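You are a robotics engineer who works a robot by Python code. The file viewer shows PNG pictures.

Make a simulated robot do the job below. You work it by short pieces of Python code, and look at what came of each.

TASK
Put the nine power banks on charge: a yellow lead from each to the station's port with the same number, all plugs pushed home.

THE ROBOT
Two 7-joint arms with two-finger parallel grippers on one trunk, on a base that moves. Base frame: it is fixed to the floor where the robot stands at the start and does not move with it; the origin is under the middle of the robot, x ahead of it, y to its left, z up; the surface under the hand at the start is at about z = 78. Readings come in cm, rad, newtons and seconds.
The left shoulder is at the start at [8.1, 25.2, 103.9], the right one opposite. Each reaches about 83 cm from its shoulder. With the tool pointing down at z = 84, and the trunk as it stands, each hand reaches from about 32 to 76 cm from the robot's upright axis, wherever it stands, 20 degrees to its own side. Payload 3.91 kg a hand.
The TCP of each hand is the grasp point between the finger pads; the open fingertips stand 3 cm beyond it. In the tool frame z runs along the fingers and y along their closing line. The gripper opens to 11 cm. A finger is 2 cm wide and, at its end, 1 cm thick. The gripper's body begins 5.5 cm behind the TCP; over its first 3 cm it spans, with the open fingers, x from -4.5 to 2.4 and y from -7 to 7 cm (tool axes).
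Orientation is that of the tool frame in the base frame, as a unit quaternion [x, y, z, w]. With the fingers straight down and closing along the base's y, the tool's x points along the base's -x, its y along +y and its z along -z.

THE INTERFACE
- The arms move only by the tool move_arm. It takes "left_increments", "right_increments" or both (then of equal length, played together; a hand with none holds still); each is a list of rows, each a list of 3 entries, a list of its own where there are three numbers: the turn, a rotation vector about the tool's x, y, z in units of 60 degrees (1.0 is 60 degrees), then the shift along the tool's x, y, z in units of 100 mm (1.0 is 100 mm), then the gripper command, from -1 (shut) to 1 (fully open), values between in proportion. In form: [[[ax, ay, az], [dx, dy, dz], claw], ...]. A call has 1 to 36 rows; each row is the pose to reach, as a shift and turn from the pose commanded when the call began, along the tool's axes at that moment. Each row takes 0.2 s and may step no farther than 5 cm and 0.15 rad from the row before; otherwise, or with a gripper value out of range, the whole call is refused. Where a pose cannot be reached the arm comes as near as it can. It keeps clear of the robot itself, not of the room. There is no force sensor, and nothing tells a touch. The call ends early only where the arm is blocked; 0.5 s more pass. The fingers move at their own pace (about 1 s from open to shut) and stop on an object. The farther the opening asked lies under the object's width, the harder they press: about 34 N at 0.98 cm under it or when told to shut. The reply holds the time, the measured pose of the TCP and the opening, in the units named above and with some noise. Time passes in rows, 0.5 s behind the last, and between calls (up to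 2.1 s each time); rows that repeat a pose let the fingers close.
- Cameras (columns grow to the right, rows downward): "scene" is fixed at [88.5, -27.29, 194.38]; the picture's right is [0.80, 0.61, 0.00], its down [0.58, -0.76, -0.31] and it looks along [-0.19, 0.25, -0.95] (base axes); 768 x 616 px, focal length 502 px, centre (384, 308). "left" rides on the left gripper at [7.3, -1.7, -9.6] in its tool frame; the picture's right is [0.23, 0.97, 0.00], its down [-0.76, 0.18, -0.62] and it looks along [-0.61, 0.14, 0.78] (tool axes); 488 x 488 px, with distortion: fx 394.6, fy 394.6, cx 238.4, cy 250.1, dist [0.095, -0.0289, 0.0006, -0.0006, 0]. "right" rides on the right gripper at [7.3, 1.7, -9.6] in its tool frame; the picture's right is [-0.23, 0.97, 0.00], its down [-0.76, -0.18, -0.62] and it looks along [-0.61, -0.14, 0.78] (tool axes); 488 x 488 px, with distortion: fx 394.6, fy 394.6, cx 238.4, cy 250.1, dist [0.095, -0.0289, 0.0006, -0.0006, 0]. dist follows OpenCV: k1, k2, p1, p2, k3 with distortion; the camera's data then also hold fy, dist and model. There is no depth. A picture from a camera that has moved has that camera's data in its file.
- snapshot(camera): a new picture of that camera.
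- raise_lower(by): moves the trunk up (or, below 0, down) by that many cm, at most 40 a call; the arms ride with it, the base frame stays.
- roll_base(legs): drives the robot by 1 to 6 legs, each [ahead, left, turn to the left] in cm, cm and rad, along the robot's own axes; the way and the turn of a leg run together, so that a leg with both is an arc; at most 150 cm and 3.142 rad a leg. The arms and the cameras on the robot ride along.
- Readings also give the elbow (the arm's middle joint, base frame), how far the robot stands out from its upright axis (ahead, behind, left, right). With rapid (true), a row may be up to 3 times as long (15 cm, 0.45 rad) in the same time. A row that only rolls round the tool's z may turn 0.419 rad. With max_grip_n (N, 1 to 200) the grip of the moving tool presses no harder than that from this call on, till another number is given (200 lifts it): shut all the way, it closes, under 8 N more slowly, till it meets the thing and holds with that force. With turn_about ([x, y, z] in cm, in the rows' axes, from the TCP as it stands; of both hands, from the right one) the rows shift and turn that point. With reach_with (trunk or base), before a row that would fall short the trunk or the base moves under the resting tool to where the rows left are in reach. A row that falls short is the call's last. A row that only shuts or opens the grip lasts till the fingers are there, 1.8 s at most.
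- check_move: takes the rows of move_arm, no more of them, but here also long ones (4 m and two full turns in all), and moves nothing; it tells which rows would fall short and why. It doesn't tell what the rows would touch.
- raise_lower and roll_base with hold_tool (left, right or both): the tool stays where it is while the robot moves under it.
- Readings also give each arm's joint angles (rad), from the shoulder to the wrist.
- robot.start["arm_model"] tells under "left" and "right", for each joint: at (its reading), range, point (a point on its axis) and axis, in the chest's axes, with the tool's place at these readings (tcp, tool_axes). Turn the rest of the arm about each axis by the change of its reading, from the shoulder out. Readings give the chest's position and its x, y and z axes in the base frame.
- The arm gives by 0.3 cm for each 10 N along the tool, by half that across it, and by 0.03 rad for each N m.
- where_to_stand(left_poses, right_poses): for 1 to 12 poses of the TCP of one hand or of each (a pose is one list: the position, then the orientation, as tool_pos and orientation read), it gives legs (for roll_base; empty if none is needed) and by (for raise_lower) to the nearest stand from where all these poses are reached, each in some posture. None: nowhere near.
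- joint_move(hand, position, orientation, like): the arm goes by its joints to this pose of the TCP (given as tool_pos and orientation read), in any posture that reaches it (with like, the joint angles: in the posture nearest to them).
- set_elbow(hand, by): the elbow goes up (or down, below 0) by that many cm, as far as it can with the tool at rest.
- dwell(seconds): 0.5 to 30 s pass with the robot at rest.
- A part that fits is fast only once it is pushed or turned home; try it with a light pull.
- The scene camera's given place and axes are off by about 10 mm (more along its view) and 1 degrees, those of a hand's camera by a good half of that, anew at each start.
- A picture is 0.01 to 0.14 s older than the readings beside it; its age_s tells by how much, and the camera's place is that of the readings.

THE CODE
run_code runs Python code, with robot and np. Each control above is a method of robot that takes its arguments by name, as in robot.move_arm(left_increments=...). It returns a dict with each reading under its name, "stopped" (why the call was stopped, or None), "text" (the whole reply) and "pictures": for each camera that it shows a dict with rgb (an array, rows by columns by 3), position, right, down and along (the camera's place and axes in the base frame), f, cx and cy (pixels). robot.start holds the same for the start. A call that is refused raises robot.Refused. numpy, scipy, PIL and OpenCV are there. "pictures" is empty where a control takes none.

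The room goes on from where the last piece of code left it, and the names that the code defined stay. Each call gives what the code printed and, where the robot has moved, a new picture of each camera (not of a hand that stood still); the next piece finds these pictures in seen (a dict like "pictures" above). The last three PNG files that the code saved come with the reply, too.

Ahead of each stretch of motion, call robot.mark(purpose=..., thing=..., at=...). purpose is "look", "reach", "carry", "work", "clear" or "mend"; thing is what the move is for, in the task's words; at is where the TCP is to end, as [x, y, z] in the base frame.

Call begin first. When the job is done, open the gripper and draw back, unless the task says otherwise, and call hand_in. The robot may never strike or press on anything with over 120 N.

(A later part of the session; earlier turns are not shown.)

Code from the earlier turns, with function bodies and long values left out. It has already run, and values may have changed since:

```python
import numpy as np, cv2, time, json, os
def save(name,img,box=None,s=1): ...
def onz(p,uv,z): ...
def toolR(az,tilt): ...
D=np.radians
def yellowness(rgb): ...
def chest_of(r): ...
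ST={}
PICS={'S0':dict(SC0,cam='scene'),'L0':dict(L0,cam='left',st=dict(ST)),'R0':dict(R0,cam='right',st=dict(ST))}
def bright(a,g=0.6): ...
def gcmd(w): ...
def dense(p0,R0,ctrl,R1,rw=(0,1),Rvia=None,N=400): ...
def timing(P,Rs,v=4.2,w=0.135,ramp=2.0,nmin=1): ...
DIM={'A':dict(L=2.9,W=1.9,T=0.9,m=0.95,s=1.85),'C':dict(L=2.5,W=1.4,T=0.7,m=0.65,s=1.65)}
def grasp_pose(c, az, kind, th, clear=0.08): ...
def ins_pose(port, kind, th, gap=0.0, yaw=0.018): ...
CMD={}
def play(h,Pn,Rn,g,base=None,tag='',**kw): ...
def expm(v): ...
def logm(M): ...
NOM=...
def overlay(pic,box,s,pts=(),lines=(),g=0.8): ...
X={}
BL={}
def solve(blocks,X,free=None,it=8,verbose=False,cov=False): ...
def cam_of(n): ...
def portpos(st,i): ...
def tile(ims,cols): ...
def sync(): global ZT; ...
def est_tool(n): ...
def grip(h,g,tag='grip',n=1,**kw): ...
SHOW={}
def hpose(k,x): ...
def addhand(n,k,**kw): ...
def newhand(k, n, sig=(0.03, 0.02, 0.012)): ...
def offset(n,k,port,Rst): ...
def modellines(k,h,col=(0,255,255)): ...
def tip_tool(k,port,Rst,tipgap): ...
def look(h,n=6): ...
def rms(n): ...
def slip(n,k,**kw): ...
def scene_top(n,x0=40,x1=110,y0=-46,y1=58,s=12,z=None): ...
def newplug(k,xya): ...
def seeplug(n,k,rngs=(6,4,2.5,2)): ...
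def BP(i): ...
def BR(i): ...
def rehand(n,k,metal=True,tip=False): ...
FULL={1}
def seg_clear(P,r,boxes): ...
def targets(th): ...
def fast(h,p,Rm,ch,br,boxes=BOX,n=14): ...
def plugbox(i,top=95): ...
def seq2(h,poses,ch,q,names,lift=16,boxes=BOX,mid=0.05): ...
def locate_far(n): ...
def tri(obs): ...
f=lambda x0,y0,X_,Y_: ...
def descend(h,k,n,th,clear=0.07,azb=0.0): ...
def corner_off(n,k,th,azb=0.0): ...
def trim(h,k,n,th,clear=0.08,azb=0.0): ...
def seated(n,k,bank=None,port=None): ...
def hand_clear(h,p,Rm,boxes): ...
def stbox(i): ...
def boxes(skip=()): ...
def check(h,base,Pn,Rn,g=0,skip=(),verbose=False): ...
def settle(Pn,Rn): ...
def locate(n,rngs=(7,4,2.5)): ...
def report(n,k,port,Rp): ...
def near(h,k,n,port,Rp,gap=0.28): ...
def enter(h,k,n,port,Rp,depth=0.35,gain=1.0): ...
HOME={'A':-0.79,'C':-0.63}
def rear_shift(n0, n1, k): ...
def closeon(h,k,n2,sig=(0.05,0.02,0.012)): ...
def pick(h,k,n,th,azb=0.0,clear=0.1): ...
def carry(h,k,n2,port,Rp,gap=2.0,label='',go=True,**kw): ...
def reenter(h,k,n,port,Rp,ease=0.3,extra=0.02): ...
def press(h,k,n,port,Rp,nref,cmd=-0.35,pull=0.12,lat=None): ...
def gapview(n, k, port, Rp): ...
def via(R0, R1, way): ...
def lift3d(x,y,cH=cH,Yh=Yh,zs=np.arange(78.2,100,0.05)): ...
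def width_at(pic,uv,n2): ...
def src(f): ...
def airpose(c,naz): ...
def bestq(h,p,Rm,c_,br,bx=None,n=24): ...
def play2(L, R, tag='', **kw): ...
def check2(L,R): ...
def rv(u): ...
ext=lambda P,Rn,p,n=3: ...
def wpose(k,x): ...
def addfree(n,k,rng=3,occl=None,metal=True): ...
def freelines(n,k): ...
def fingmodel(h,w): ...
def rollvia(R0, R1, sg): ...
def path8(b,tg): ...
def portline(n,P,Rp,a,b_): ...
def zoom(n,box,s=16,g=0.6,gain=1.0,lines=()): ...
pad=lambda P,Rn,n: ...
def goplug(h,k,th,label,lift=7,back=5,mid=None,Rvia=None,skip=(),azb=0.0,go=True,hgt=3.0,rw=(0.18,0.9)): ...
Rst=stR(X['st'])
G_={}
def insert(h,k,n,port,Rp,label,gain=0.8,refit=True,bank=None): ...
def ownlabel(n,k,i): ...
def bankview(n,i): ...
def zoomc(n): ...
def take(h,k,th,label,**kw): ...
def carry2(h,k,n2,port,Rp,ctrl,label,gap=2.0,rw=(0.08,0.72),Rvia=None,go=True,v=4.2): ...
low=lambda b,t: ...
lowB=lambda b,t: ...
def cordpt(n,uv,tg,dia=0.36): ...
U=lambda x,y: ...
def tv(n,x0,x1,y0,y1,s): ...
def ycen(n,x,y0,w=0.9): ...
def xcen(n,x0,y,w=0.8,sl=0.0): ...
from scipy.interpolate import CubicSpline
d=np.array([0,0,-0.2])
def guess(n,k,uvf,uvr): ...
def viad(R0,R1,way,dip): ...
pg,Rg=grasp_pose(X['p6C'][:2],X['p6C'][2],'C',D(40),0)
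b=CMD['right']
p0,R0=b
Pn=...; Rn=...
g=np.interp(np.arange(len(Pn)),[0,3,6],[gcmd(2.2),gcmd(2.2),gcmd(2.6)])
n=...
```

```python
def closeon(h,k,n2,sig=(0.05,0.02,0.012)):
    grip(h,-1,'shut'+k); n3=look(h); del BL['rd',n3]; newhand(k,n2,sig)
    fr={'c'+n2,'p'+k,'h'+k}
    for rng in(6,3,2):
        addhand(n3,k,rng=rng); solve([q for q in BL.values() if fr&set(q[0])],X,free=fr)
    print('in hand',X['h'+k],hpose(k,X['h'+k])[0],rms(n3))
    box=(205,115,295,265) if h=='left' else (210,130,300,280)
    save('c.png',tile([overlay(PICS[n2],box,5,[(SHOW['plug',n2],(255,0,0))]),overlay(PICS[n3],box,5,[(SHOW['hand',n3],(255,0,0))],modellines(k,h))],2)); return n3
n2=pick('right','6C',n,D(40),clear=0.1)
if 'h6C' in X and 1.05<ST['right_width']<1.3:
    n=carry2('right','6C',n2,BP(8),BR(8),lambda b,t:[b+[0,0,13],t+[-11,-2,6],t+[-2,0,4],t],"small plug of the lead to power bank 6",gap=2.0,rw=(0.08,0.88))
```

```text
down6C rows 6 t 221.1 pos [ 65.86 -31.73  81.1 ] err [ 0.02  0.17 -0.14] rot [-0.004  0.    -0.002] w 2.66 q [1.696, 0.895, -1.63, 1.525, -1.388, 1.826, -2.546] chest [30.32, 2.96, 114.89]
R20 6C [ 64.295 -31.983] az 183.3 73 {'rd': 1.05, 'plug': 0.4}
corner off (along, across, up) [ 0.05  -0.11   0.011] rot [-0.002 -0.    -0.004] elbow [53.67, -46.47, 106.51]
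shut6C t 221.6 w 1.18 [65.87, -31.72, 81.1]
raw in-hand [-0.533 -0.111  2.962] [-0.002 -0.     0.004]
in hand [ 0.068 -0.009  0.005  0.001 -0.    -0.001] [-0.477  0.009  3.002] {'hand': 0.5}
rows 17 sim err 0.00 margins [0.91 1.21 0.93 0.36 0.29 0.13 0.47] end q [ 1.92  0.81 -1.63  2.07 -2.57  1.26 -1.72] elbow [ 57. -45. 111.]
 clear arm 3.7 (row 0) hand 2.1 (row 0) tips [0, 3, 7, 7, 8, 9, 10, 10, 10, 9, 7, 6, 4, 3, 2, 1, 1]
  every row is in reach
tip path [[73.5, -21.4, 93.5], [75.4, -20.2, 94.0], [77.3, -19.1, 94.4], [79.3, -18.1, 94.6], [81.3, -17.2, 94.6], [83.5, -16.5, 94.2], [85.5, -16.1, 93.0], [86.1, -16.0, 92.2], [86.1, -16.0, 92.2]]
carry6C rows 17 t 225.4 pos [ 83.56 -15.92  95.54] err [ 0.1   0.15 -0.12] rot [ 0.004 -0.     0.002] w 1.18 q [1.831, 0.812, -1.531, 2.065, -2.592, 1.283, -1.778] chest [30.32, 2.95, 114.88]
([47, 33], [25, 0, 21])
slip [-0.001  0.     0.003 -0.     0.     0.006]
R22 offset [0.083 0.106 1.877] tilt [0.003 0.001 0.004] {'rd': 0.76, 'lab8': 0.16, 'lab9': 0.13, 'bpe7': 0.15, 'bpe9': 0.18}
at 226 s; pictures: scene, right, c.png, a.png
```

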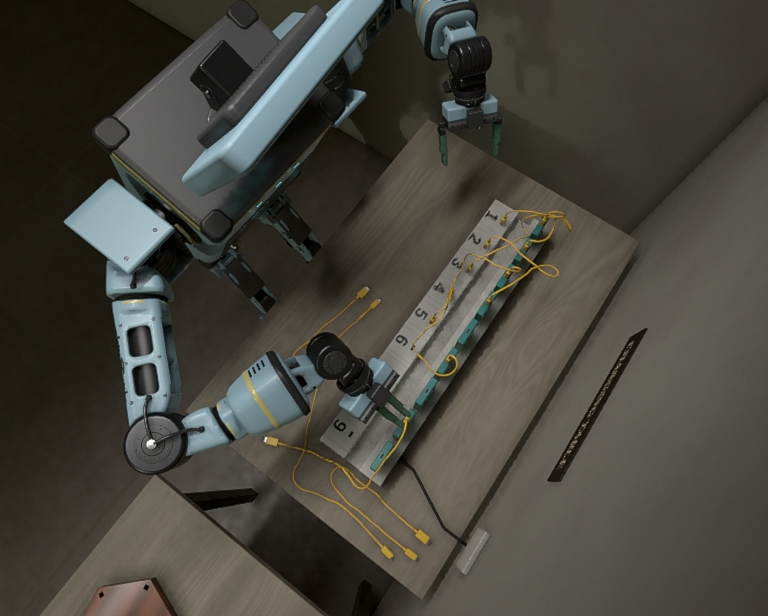

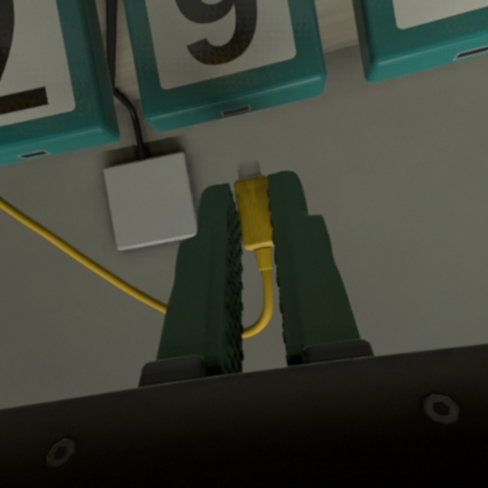

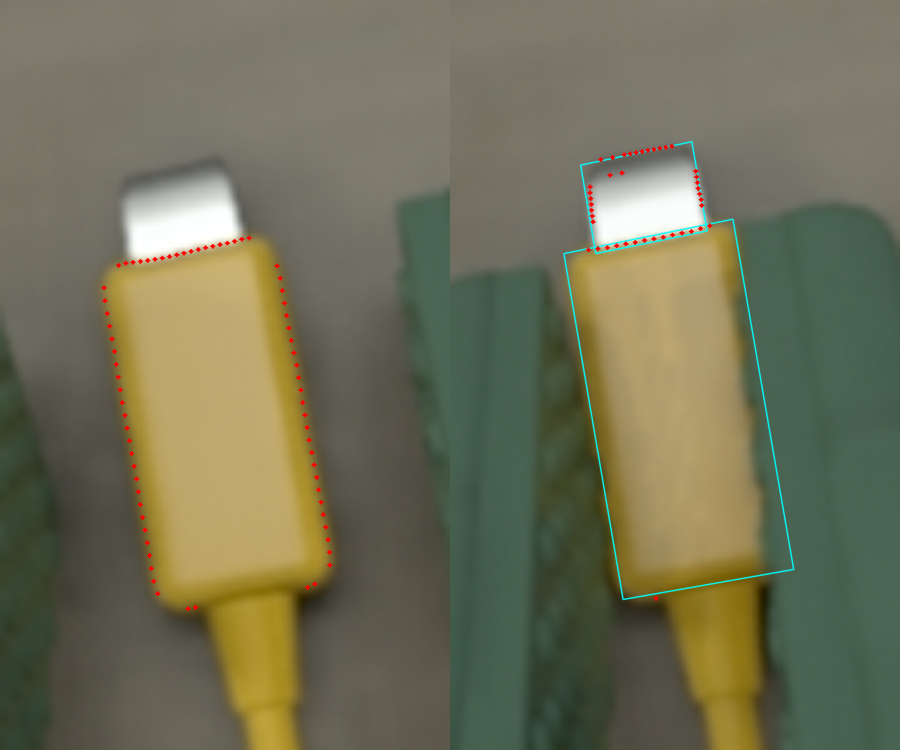

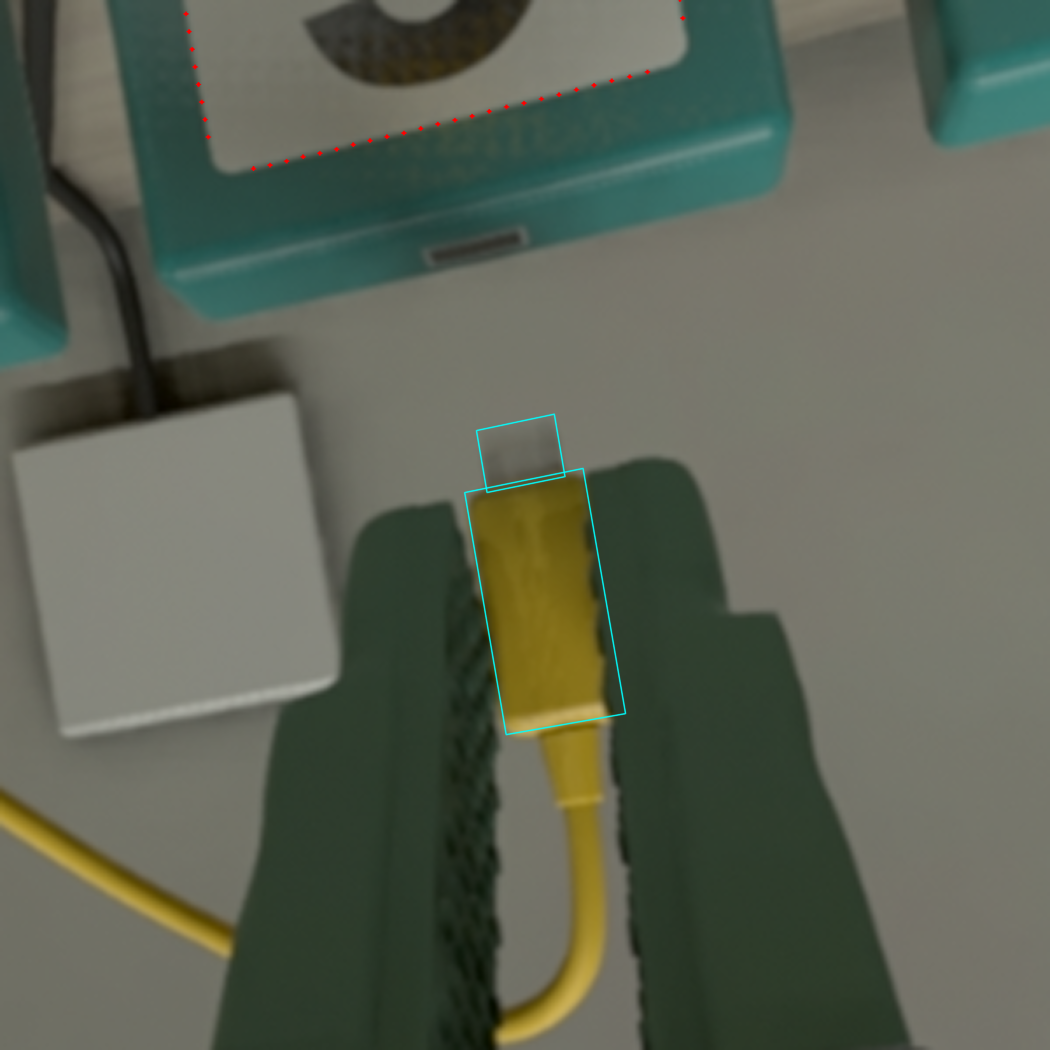

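```python
def insertC(h,k,n,i,label,gain=0.75,refit=True):
    port,Rp=BP(i),BR(i)
    if refit: rehand(n,k,metal=True,tip=False); print('hand',X['h'+k],rms(n).get('hand'))
    robot.mark(purpose='work',thing=label,at=[float(v) for v in tip_tool(k,port,Rp,HOME[k[1]])[0]])
    n0=n; n=near(h,k,n,port,Rp); G_['nref']=n; o,_=offset(n,k,port,Rp); print('own',ownlabel(n,k,i))
    box=(210,115,295,215) if h=='left' else (210,130,295,230)
    pl=lambda m:[portline(m,port,Rp,X['bp'][2],X['bp'][3])]
    ims=[overlay(PICS[n0],box,6,[(SHOW.get(('hand',n0),np.zeros((0,2))),(255,0,0))],modellines(k,h),g=0.6),overlay(PICS[n],box,6,[],modellines(k,h)+pl(n),g=0.6)]
    if np.abs(o[:2]).max()<0.35 and 0.05<o[2]<0.7:
        FULL.add(i); n=enter(h,k,n,port,Rp,depth=0.35,gain=gain); o=ownlabel(n,k,i); print('own',o); o=o[0]; ims.append(overlay(PICS[n],box,6,[],modellines(k,h),g=0.5))
        if o[2]<=-0.08 and np.abs(o[:2]).max()<0.12:
            n=press(h,k,n,port,Rp,G_['nref']); print('own',ownlabel(n,k,i)); save('b.png',gapview(n,k,port,Rp))
        else: print('NOT PRESSED')
    else: print('NOT ENTERED')
    save('a.png',tile(ims,3)); return n
n=look('right'); locate(n)
n=insertC('right','6C',n,8,"small plug of the lead into power bank 6")
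```

```text
hand [ 0.066 -0.01   0.006 -0.     0.001  0.001] 0.34
near6C rows 5 t 226.7 pos [ 83.53 -16.09  94.1 ] err [ 0.06 -0.02  0.16] rot [ 0.001 -0.002 -0.006] w 1.18 q [1.801, 0.81, -1.541, 2.054, -2.628, 1.274, -1.759] chest [30.33, 2.96, 114.88]
R24 offset [ 0.038 -0.118  0.416] tilt [ 0.001 -0.001 -0.004] {'rd': 0.86, 'lab7': 0.2, 'lab8': 0.14, 'lab9': 0.12, 'bpe7': 0.33, 'bpe9': 0.35}
own (array([ 0.036, -0.122,  0.42 ]), array([ 0.001, -0.001, -0.004]), 0.07)
enter6C rows 5 t 227.8 pos [ 83.3  -15.99  93.44] err [-0.14 -0.    0.27] rot [-0.002 -0.002 -0.003] w 1.18 q [1.806, 0.806, -1.569, 2.053, -2.644, 1.265, -1.742] chest [30.27, 2.98, 114.94]
R25 offset [-0.079  0.005 -0.122] tilt [-0.003 -0.003 -0.001] {'rd': 1.46, 'lab7': 0.13, 'lab8': 0.15, 'lab9': 0.11, 'bpe7': 0.2, 'bpe9': 0.4}
slip [-0.005  0.     0.003 -0.     0.     0.007]
own (array([-0.07 ,  0.001, -0.123]), array([-0.004, -0.001, -0.002]), 0.1)
press6C rows 7 t 229.5 pos [ 83.39 -16.06  92.97] err [-0.09 -0.07 -0.04] rot [-0.004  0.007 -0.004] w 1.18 q [1.801, 0.803, -1.571, 2.044, -2.641, 1.262, -1.745] chest [30.33, 2.96, 114.93]
R26 offset [-0.062  0.007 -0.646] tilt [-0.004  0.007 -0.004] {'rd': 0.58, 'lab7': 1.26, 'lab8': 0.41, 'lab9': 0.4, 'bpe7': 0.34, 'bpe9': 0.4}
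slip (np.float64(0.0), np.float64(1.0)) DEPTH 0.65 of 0.63
own (array([-0.065,  0.026, -0.659]), array([-0.006,  0.01 , -0.002]), 0.09)
at 230 s; pictures: scene, right, b.png, a.png
```

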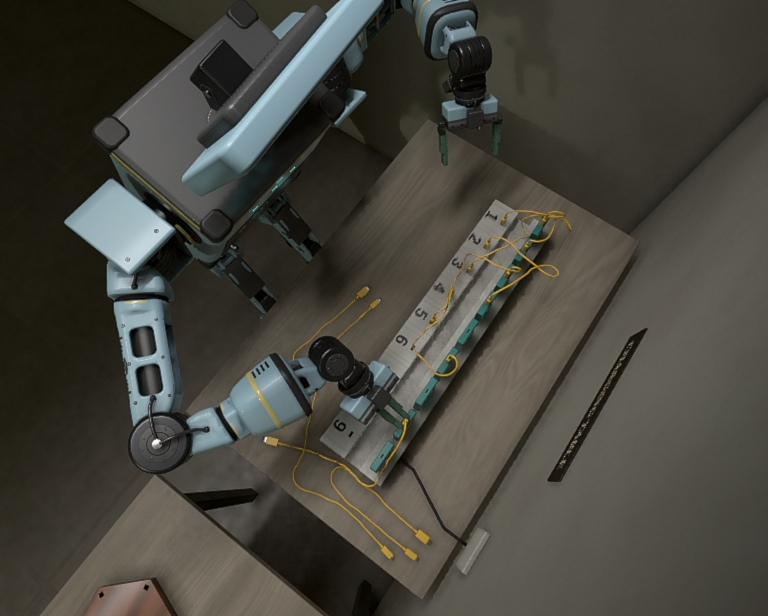

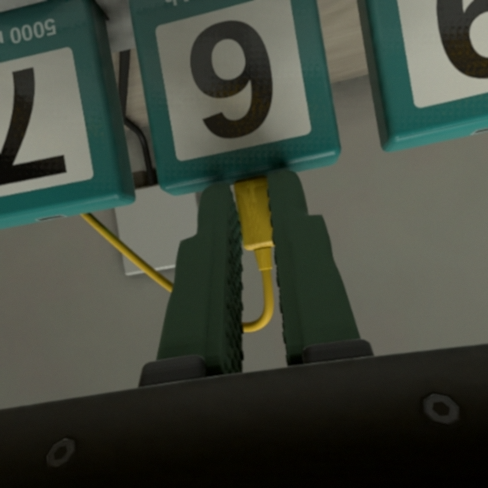

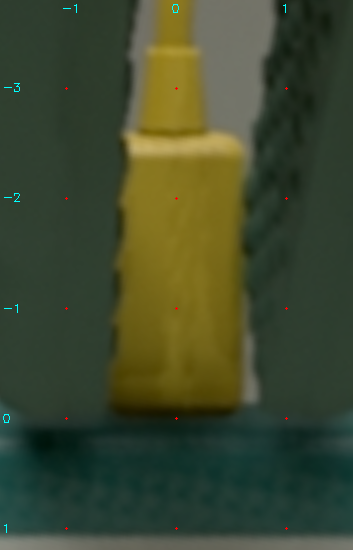

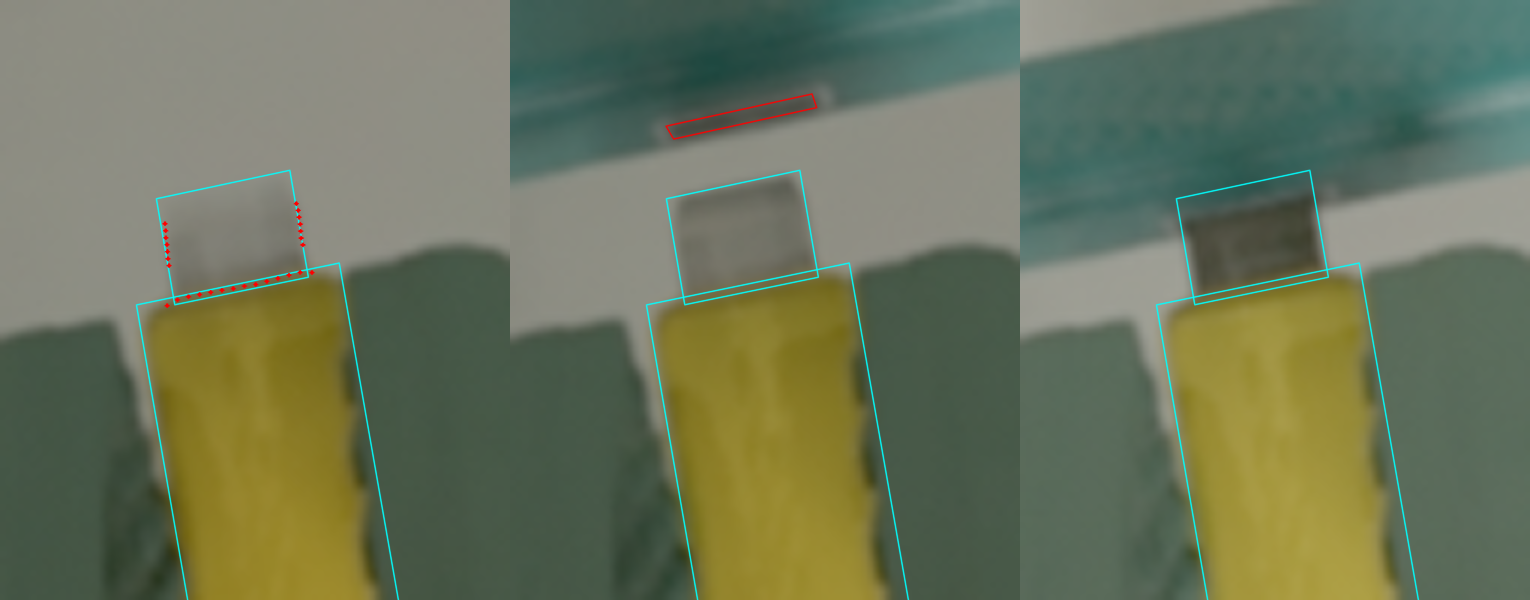

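```python
for key in [q for q in BL if q[0] in('lab7','lab8') and q[1]=='R26']: del BL[key]
ns=look('scene',8); nl=look('left'); locate(nl)
save('a.png',scene_top(ns,55,110,-46,22,16)); save('b.png',bright(PICS[nl]['rgb'],0.7)[::-1,::-1],(300,130,488,340),5)
c=cam_of(nl); Y=yellowness(PICS[nl]['rgb'])
```

```text
at 230 s; pictures: a.png, b.png
```

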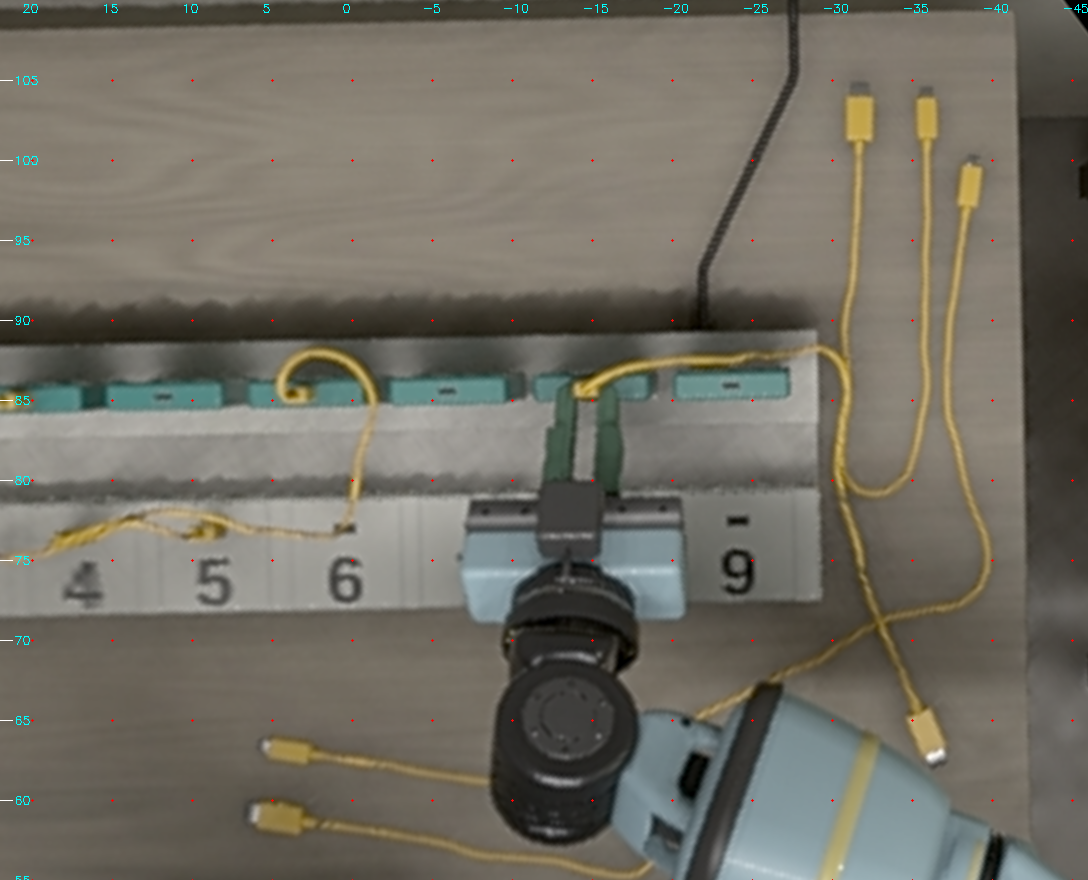

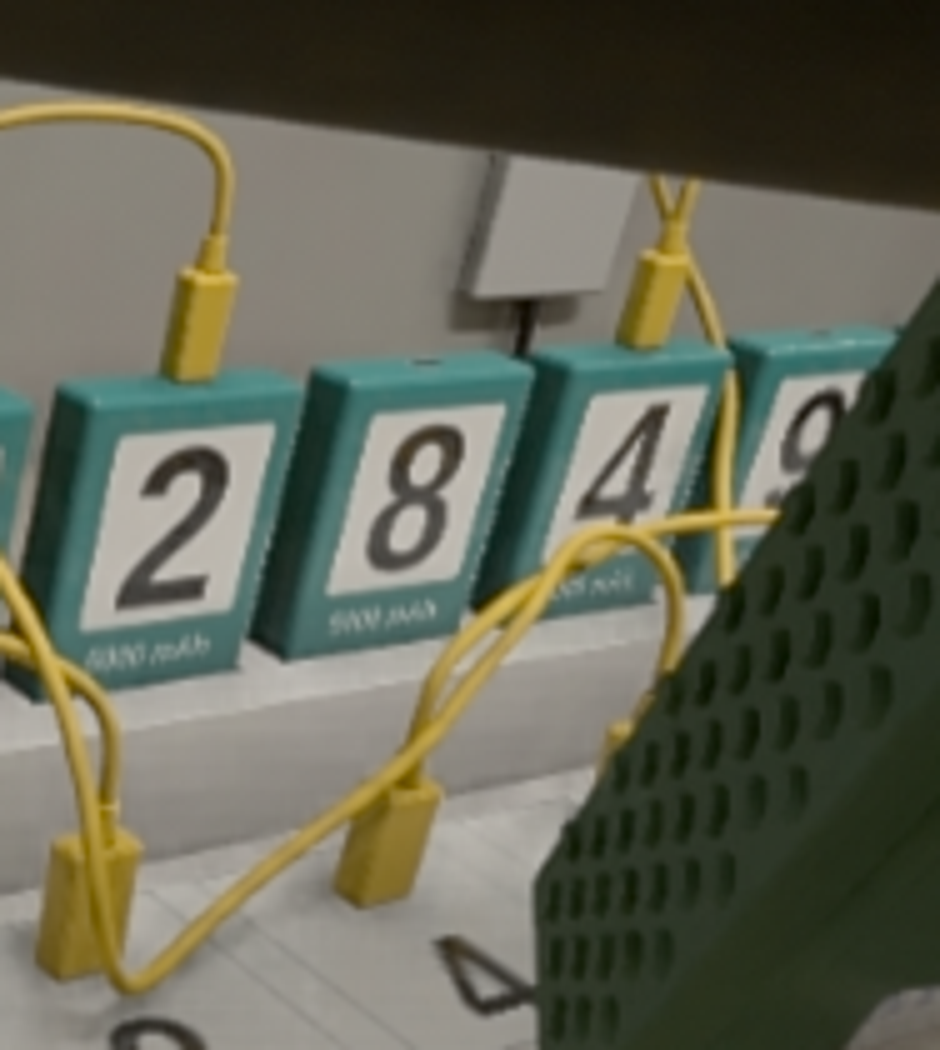

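```python
cS=cam_of('S0')
for m in('L85','L88'):
    c=cam_of(m); Y=yellowness(PICS[m]['rgb'])
    print(m,[(xy,lift3d(xy[0],xy[1],c,Y)) for xy in[(76.7,4),(76.5,2.5),(76.5,1.2),(77.2,0.2),(79,-0.3)]])
ch=chest_of(ST)
for th in(30,35,40):
    for az in(208,198,190):
        pg,Rg=grasp_pose([64.0,-35.9],D(az),'A',D(th),0.1); print(th,az,bestq('right',pg,Rg,ch,1),'hand %.1f'%hand_clear('right',pg,Rg,boxes()))
for th in(30,35,40):
    p,Rm=ins_pose(portpos(X['st'],6),'A',D(th),0.0,0.02); print(th,bestq('right',p,Rm,ch,1),'hand %.1f'%hand_clear('right',p,Rm,boxes()),'cam',(p+Rm@NOM['right'][0]).round(1),'finger corner',(p+Rm@[1,0,3]).round(2))
```

```text
L85 [((76.7, 4), [[77.5, 1.9, 86.7]]), ((76.5, 2.5), [[77.2, 0.8, 85.4]]), ((76.5, 1.2), [[77.1, -0.1, 84.0]]), ((77.2, 0.2), [[77.6, -0.8, 83.0]]), ((79, -0.3), [[79.1, -0.7, 80.3], [79.3, -1.2, 82.7]])]
L88 [((76.7, 4), [[77.5, 1.9, 86.5]]), ((76.5, 2.5), [[77.2, 0.8, 85.2]]), ((76.5, 1.2), [[77.0, 0.1, 83.3]]), ((77.2, 0.2), []), ((79, -0.3), [[79.2, -0.7, 80.5], [79.3, -1.1, 82.2]])]
30 208 (np.float64(2.2), [1.87, 1.01, -1.85, 1.77, -1.6, 1.69, -2.85], [51.0, -49.0, 110.0], 6) hand 3.4
30 198 (np.float64(3.7), [1.7, 1.04, -1.61, 1.72, -1.6, 1.76, -2.75], [50.0, -50.0, 107.0], 6) hand 4.0
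30 190 (np.float64(4.9), [1.89, 1.04, -1.87, 1.69, -1.46, 1.63, -2.67], [51.0, -50.0, 110.0], 5) hand 4.4
35 208 (np.float64(2.1), [1.83, 0.96, -1.82, 1.7, -1.58, 1.77, -2.86], [53.0, -48.0, 109.0], 5) hand 2.7
35 198 (np.float64(3.5), [1.84, 0.97, -1.83, 1.65, -1.49, 1.74, -2.77], [52.0, -48.0, 109.0], 5) hand 3.5
35 190 (np.float64(4.5), [1.85, 0.99, -1.84, 1.61, -1.42, 1.71, -2.7], [52.0, -49.0, 110.0], 6) hand 3.7
40 208 (np.float64(1.9), [1.8, 0.9, -1.8, 1.63, -1.56, 1.85, -2.88], [54.0, -47.0, 108.0], 3) hand 2.0
40 198 (np.float64(3.0), [1.95, 0.89, -2.01, 1.57, -1.38, 1.72, -2.8], [55.0, -47.0, 111.0], 4) hand 3.0
40 190 (np.float64(3.9), [1.95, 0.9, -2.02, 1.53, -1.31, 1.7, -2.74], [54.0, -47.0, 111.0], 5) hand 2.9
30 (np.float64(2.0), [0.38, -0.25, -0.55, 2.0, 2.48, 1.06, -2.75], [32.0, -13.0, 82.0], 3) hand 1.6 cam [62.5  1.2 82.4] finger corner [76.57 -0.19 81.52]
35 (np.float64(2.9), [2.17, 0.04, -2.35, 2.01, -2.67, 1.41, -0.75], [65.0, -22.0, 117.0], 4) hand 3.0 cam [62.5  1.2 83.7] finger corner [76.42 -0.2  81.62]
40 (np.float64(3.6), [2.13, 0.13, -2.24, 2.0, -2.62, 1.38, -0.89], [65.0, -24.0, 115.0], 6) hand 4.4 cam [62.5  1.2 85. ] finger corner [76.28 -0.2  81.72]
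at 230 s; pictures: none, as the robot has not moved
```

```python
newplug('6A',[64.0,-35.9,D(208)])
if goplug('right','6A',D(40),"large plug of the lead for power bank 6",lift=3,skip=[('B',8)],azb=D(-8)):
    n=look('right'); seeplug(n,'6A',rngs=(9,6,4,2.5,2)); save('a.png',overlay(PICS[n],(180,130,340,330),4,[(SHOW['plug',n],(255,0,0))]))
```

```text
rows 17 sim err 0.00 margins [0.98 1.21 0.75 0.29 0.21 0.12 0.21] end q [ 1.88  0.94 -1.82  1.63 -1.45  1.86 -2.79] elbow [ 53. -48. 110.]
 clear arm 5.8 (row 16) hand 4.7 (row 16) tips [0, 0, 1, 4, 5, 7, 8, 8, 7, 7, 7, 7, 7, 6, 5, 3, 2]
  every row is in reach
pre6A rows 17 t 233.6 pos [ 65.18 -35.04  84.32] err [-0.32  0.31  0.18] rot [-0.009 -0.001  0.003] w 2.96 q [1.855, 0.944, -1.782, 1.637, -1.463, 1.885, -2.775] chest [30.3, 2.96, 114.93]
R27 6A [ 64.286 -35.772] az 202.1 74 {'rd': 0.9, 'plug': 0.37}
at 234 s; pictures: scene, right, a.png
```

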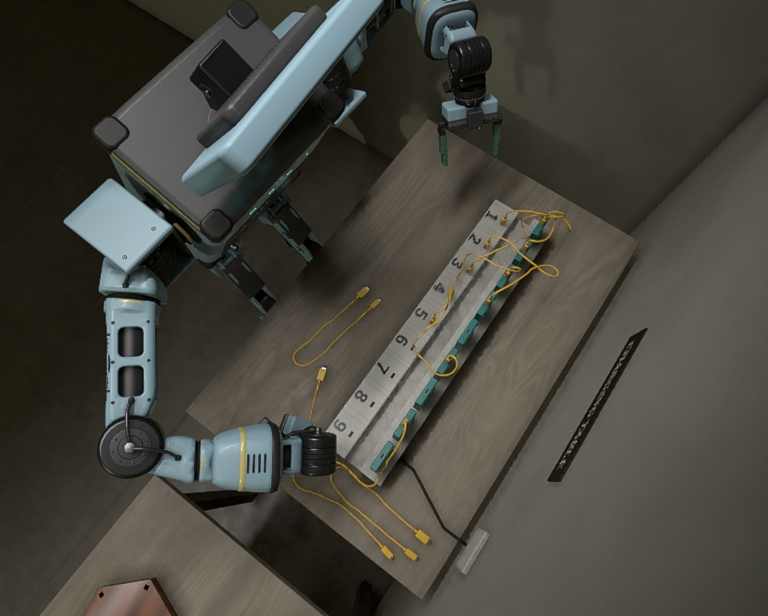

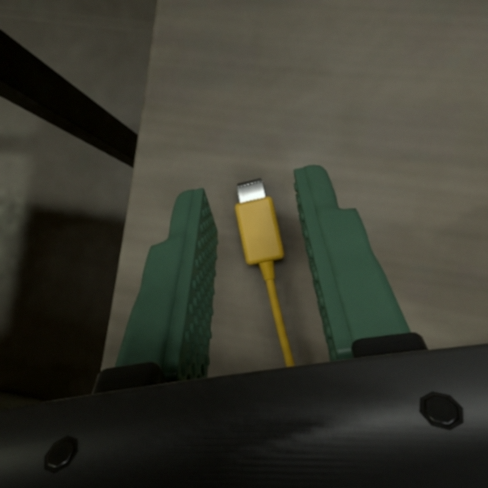

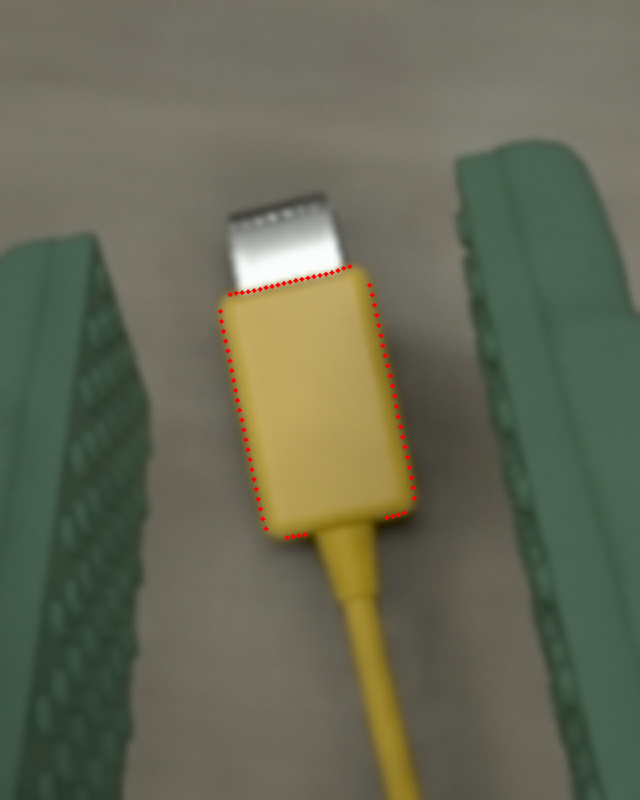

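```python
DIM['A']['s']=1.95
n2=pick('right','6A',n,D(40),azb=D(-2),clear=0.1)
P6=portpos(X['st'],6)
if 'h6A' in X and 1.45<ST['right_width']<1.7:
    b=est_tool(n2); tg=tip_tool('6A',P6,Rst,1.0)
    K=np.array([b[0],b[0]+[-0.5,0.3,6],[65,-31,97],[65.5,-20,100],[66.5,-7,94],tg[0]+[-7,-0.3,1.6],tg[0]+[-3.2,0,0.15],tg[0]])
    s=np.r_[0,np.cumsum(np.linalg.norm(np.diff(K,axis=0),axis=1))]; Pd=CubicSpline(s,K,bc_type='natural')(np.linspace(0,s[-1],400))
    _,Rd=dense(b[0],b[1],[tg[0]],tg[1],(0.05,0.75))
    Pn,Rn=settle(*timing(Pd,Rd,v=3.8)); ok=check('right',b,Pn,Rn,-1)
    t,Rm=hpose('6A',X['h6A']); tip=t+Rm[:,0]*2.235; print(np.round([p+R_@tip for p,R_ in zip(Pn,Rn)],1)[-10:].tolist())
```

```text
down6A rows 6 t 235.0 pos [ 65.92 -35.37  81.35] err [-0.   -0.2   0.11] rot [0.001 0.001 0.   ] w 2.96 q [1.827, 0.902, -1.824, 1.555, -1.478, 1.822, -2.822] chest [30.34, 2.96, 114.84]
R28 6A [ 64.287 -35.774] az 202.1 90 {'rd': 0.74, 'plug': 0.52}
corner off (along, across, up) [0.09  0.104 0.128] rot [0.001 0.003 0.001] elbow [53.98, -46.58, 108.65]
shut6A t 235.5 w 1.56 [65.94, -35.38, 81.36]
raw in-hand [-0.455  0.108  3.125] [0.002 0.    0.034]
in hand [ 0.019  0.016 -0.023  0.002  0.007  0.002] [-0.455 -0.016  3.155] {'hand': 0.65}
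rows 21 sim err 1.40 margins [0.76 0.66 0.59 0.   0.15 0.14 0.19] end q [ 1.94  0.28 -1.98  2.04 -2.69  1.51 -1.17] elbow [ 64. -29. 110.]
 clear arm 4.2 (row 0) hand 3.2 (row 0) tips [0, 3, 7, 10, 12, 14, 14, 15, 15, 14, 14, 13, 11, 9, 7, 5, 2, 1, 1, 1, 1]
  right hand would fall short: row 13, 14 (row 13: joint 4 at its end (1 is at the shoulder); short by 3.2 cm and 0.14 rad; another posture of the arm reaches the last pose; with reach_with the robot looks for a place from which the rows are in reach)
[[67.6, -14.6, 94.0], [68.4, -11.5, 92.7], [69.0, -8.4, 90.9], [69.0, -5.5, 88.9], [68.9, -2.7, 86.6], [70.3, -0.5, 84.1], [73.6, -0.2, 82.7], [76.3, -0.2, 82.4], [77.3, -0.2, 82.5], [77.3, -0.2, 82.5]]
at 236 s; pictures: scene, right, c.png
```

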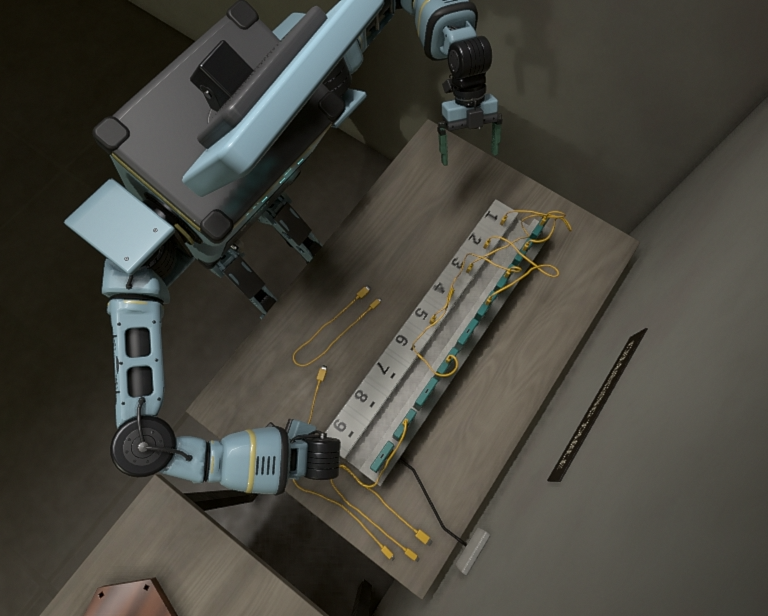

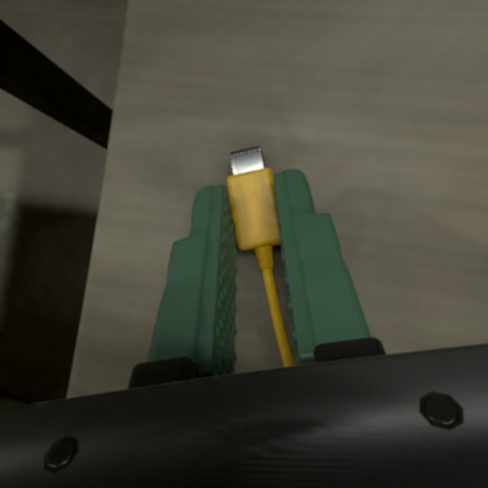

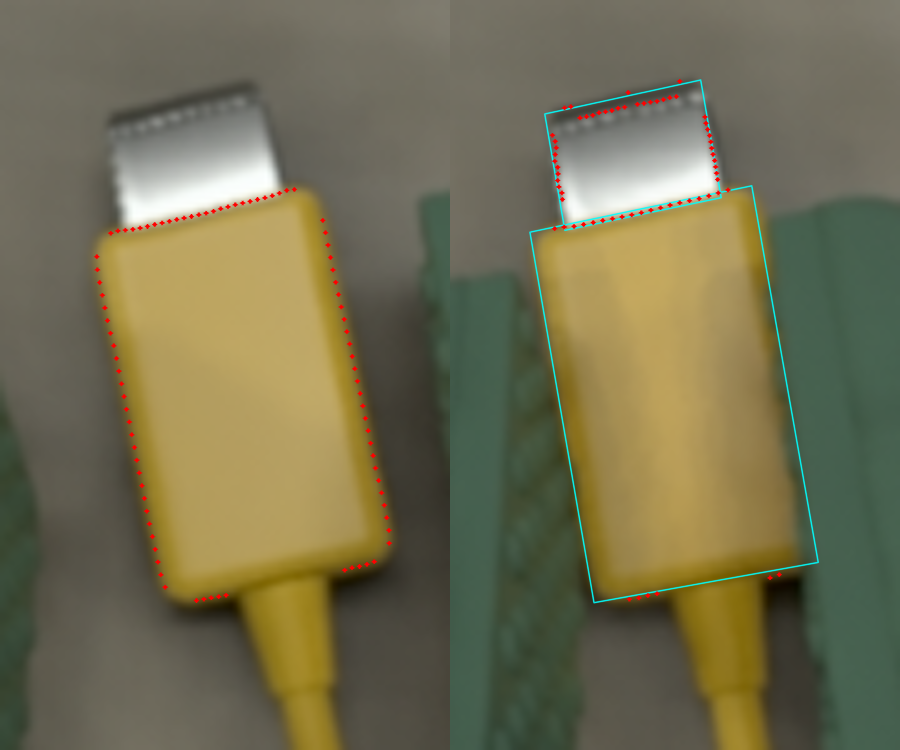

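```python
def splinepath(b,K,R1,rw,v=3.8,Rvia=None,w=0.135,ramp=2.0):
    K=np.array(K,float); s=np.r_[0,np.cumsum(np.linalg.norm(np.diff(K,axis=0),axis=1))]; Pd=CubicSpline(s,K,bc_type='natural')(np.linspace(0,s[-1],400))
    _,Rd=dense(b[0],b[1],[K[-1]],R1,rw,Rvia); return settle(*timing(Pd,Rd,v=v,w=w,ramp=ramp))
def tippath(k,Pn,Rn,m=9):
    t,Rm=hpose(k,X['h'+k]); tip=t+Rm[:,0]*(X['d'+k[1]][0]/2+X['m'+k[1]][0]); print(np.round([p+R_@tip for p,R_ in zip(Pn,Rn)],1)[-m:].tolist())
def arrive(h,k,port,Rp):
    n=look(h); print(locate(n)); print('slip',slip(n,k,metal=False)); report(n,k,port,Rp)
    save('a.png',overlay(PICS[n],(100,40,400,340),3.5,[(v,(255,0,0)) for q,v in SHOW.items() if q[1]==n and q[0]!='hand'],modellines(k,h))); return n
K=[b[0],b[0]+[-0.3,0.3,6],[66.5,-31,97],[68.5,-20,100],[69,-7.5,94],tg[0]+[-5.2,-0.7,2.6],tg[0]+[-2.8,0,0.3],tg[0]]
Pn,Rn=splinepath(b,K,tg[1],(0.1,0.88),v=3.6,ramp=3); ok=check('right',b,Pn,Rn,-1); tippath('6A',Pn,Rn)
if ok:
    robot.mark(purpose='carry',thing="large plug of the lead for power bank 6 to port 6",at=[float(v) for v in tg[0]-[0,0,1.8]])
    play('right',Pn,Rn,-1,base=b,tag='carry6A'); n=arrive('right','6A',P6,Rst)
```

```text
rows 21 sim err 0.00 margins [0.74 0.67 0.58 0.14 0.16 0.09 0.19] end q [ 1.95  0.28 -1.99  2.04 -2.69  1.51 -1.16] elbow [ 64. -29. 110.]
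 clear arm 4.0 (row 0) hand 3.0 (row 0) tips [0, 2, 5, 8, 11, 13, 14, 14, 14, 14, 13, 11, 10, 8, 7, 5, 2, 1, 1, 1, 1]
  every row is in reach
[[70.4, -11.7, 91.8], [70.8, -8.6, 90.1], [70.9, -5.5, 88.6], [71.2, -2.5, 86.8], [72.6, -0.6, 84.3], [74.9, -0.2, 82.6], [76.7, -0.2, 82.4], [77.3, -0.2, 82.5], [77.3, -0.2, 82.5]]
carry6A rows 21 t 240.0 pos [74.85 -0.52 86.37] err [ 0.28 -0.29 -0.03] rot [ 0.002  0.003 -0.002] w 1.56 q [1.95, 0.288, -1.981, 2.037, -2.69, 1.503, -1.164] chest [30.32, 2.92, 114.75]
([64, 78, 36, 9, 28, 32], [])
slip [-0.001 -0.     0.013 -0.     0.001  0.009]
R30 offset [ 0.166 -0.258  1.03 ] tilt [ 0.003  0.002 -0.001] {'rd': 0.65, 'pedge': 0.5, 'cell': 0.58, 'lab5': 0.31, 'lab6': 0.65, 'lab7': 0.38, 'lab8': 0.14}
at 240 s; pictures: scene, right, a.png
```

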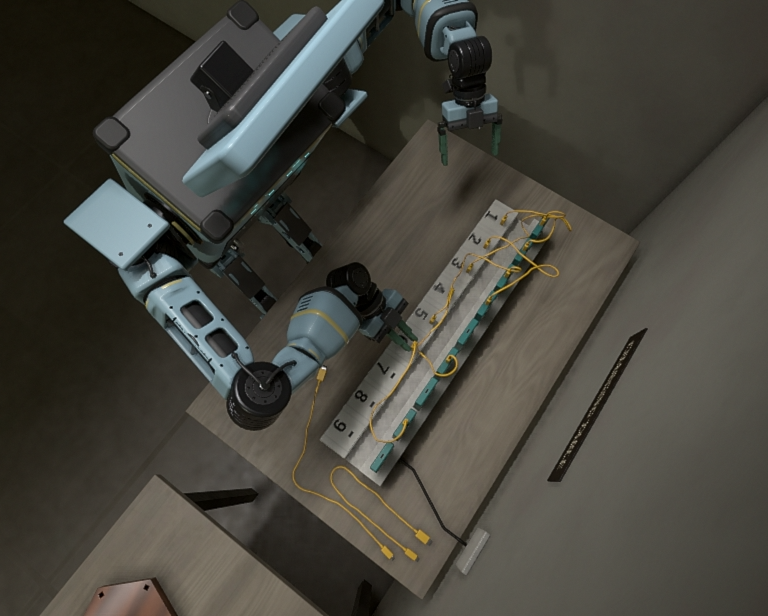

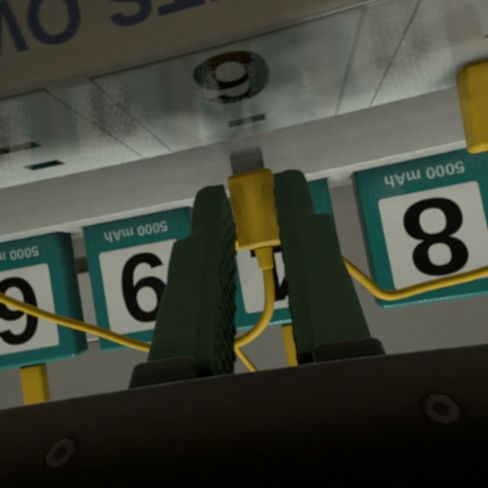

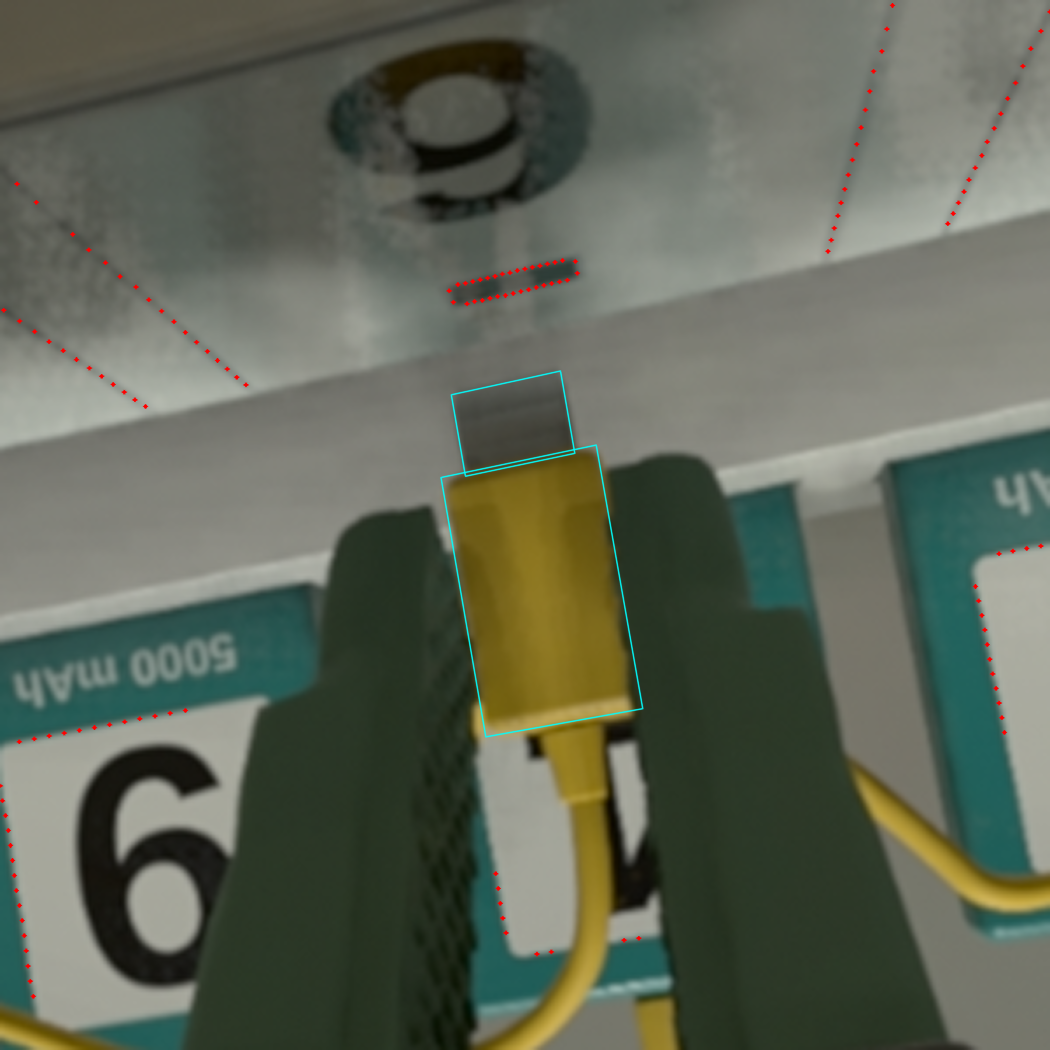

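```python
n=look('right'); locate(n); report(n,'6A',P6,Rst)
n=insert('right','6A',n,P6,Rst,"large plug of the lead for power bank 6 into port 6")
```

```text
R31 offset [ 0.165 -0.258  1.03 ] tilt [ 0.003  0.002 -0.001] {'rd': 0.65, 'pedge': 0.5, 'cell': 0.58, 'lab5': 0.31, 'lab6': 0.64, 'lab7': 0.38, 'lab8': 0.14}
hand [ 0.016  0.006 -0.011 -0.001  0.002  0.006] 0.37
near6A rows 5 t 241.4 pos [74.69 -0.19 85.63] err [ 0.12  0.04 -0.03] rot [-0.005 -0.006 -0.003] w 1.56 q [1.934, 0.272, -1.995, 2.025, -2.716, 1.51, -1.15] chest [30.32, 2.92, 114.75]
R32 offset [0.058 0.062 0.33 ] tilt [-0.003 -0.005  0.001] {'rd': 1.17, 'pedge': 0.51, 'cell': 0.71, 'lab5': 0.25, 'lab6': 0.35, 'lab7': 0.47, 'lab8': 0.09}
enter6A rows 5 t 242.6 pos [74.56 -0.04 85.21] err [0.03 0.24 0.23] rot [-0.006 -0.01  -0.003] w 1.56 q [1.923, 0.265, -2.002, 2.016, -2.728, 1.515, -1.145] chest [30.29, 2.91, 114.75]
R33 offset [ 0.024  0.048 -0.097] tilt [-0.007 -0.01  -0.002] {'rd': 0.92, 'pedge': 0.61, 'cell': 0.71, 'lab5': 0.27, 'lab6': 0.46, 'lab7': 0.47, 'lab8': 0.14}
slip [ 0.014  0.     0.009 -0.001  0.001  0.009]
press6A rows 7 t 244.1 pos [74.62 -0.21 84.5 ] err [ 0.11  0.1  -0.16] rot [-0.002 -0.003  0.001] w 1.56 q [1.915, 0.271, -2.011, 2.012, -2.74, 1.499, -1.141] chest [30.35, 2.94, 114.72]
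R34 offset [-0.009  0.018 -0.797] tilt [-0.001 -0.004  0.003] {'rd': 0.58, 'pedge': 0.87, 'cell': 0.86, 'lab5': 0.29, 'lab6': 0.39, 'lab7': 0.4, 'lab8': 0.17}
slip (np.float64(0.0), np.float64(0.96)) DEPTH 0.80 of 0.79
at 244 s; pictures: scene, right, b.png, a.png
```

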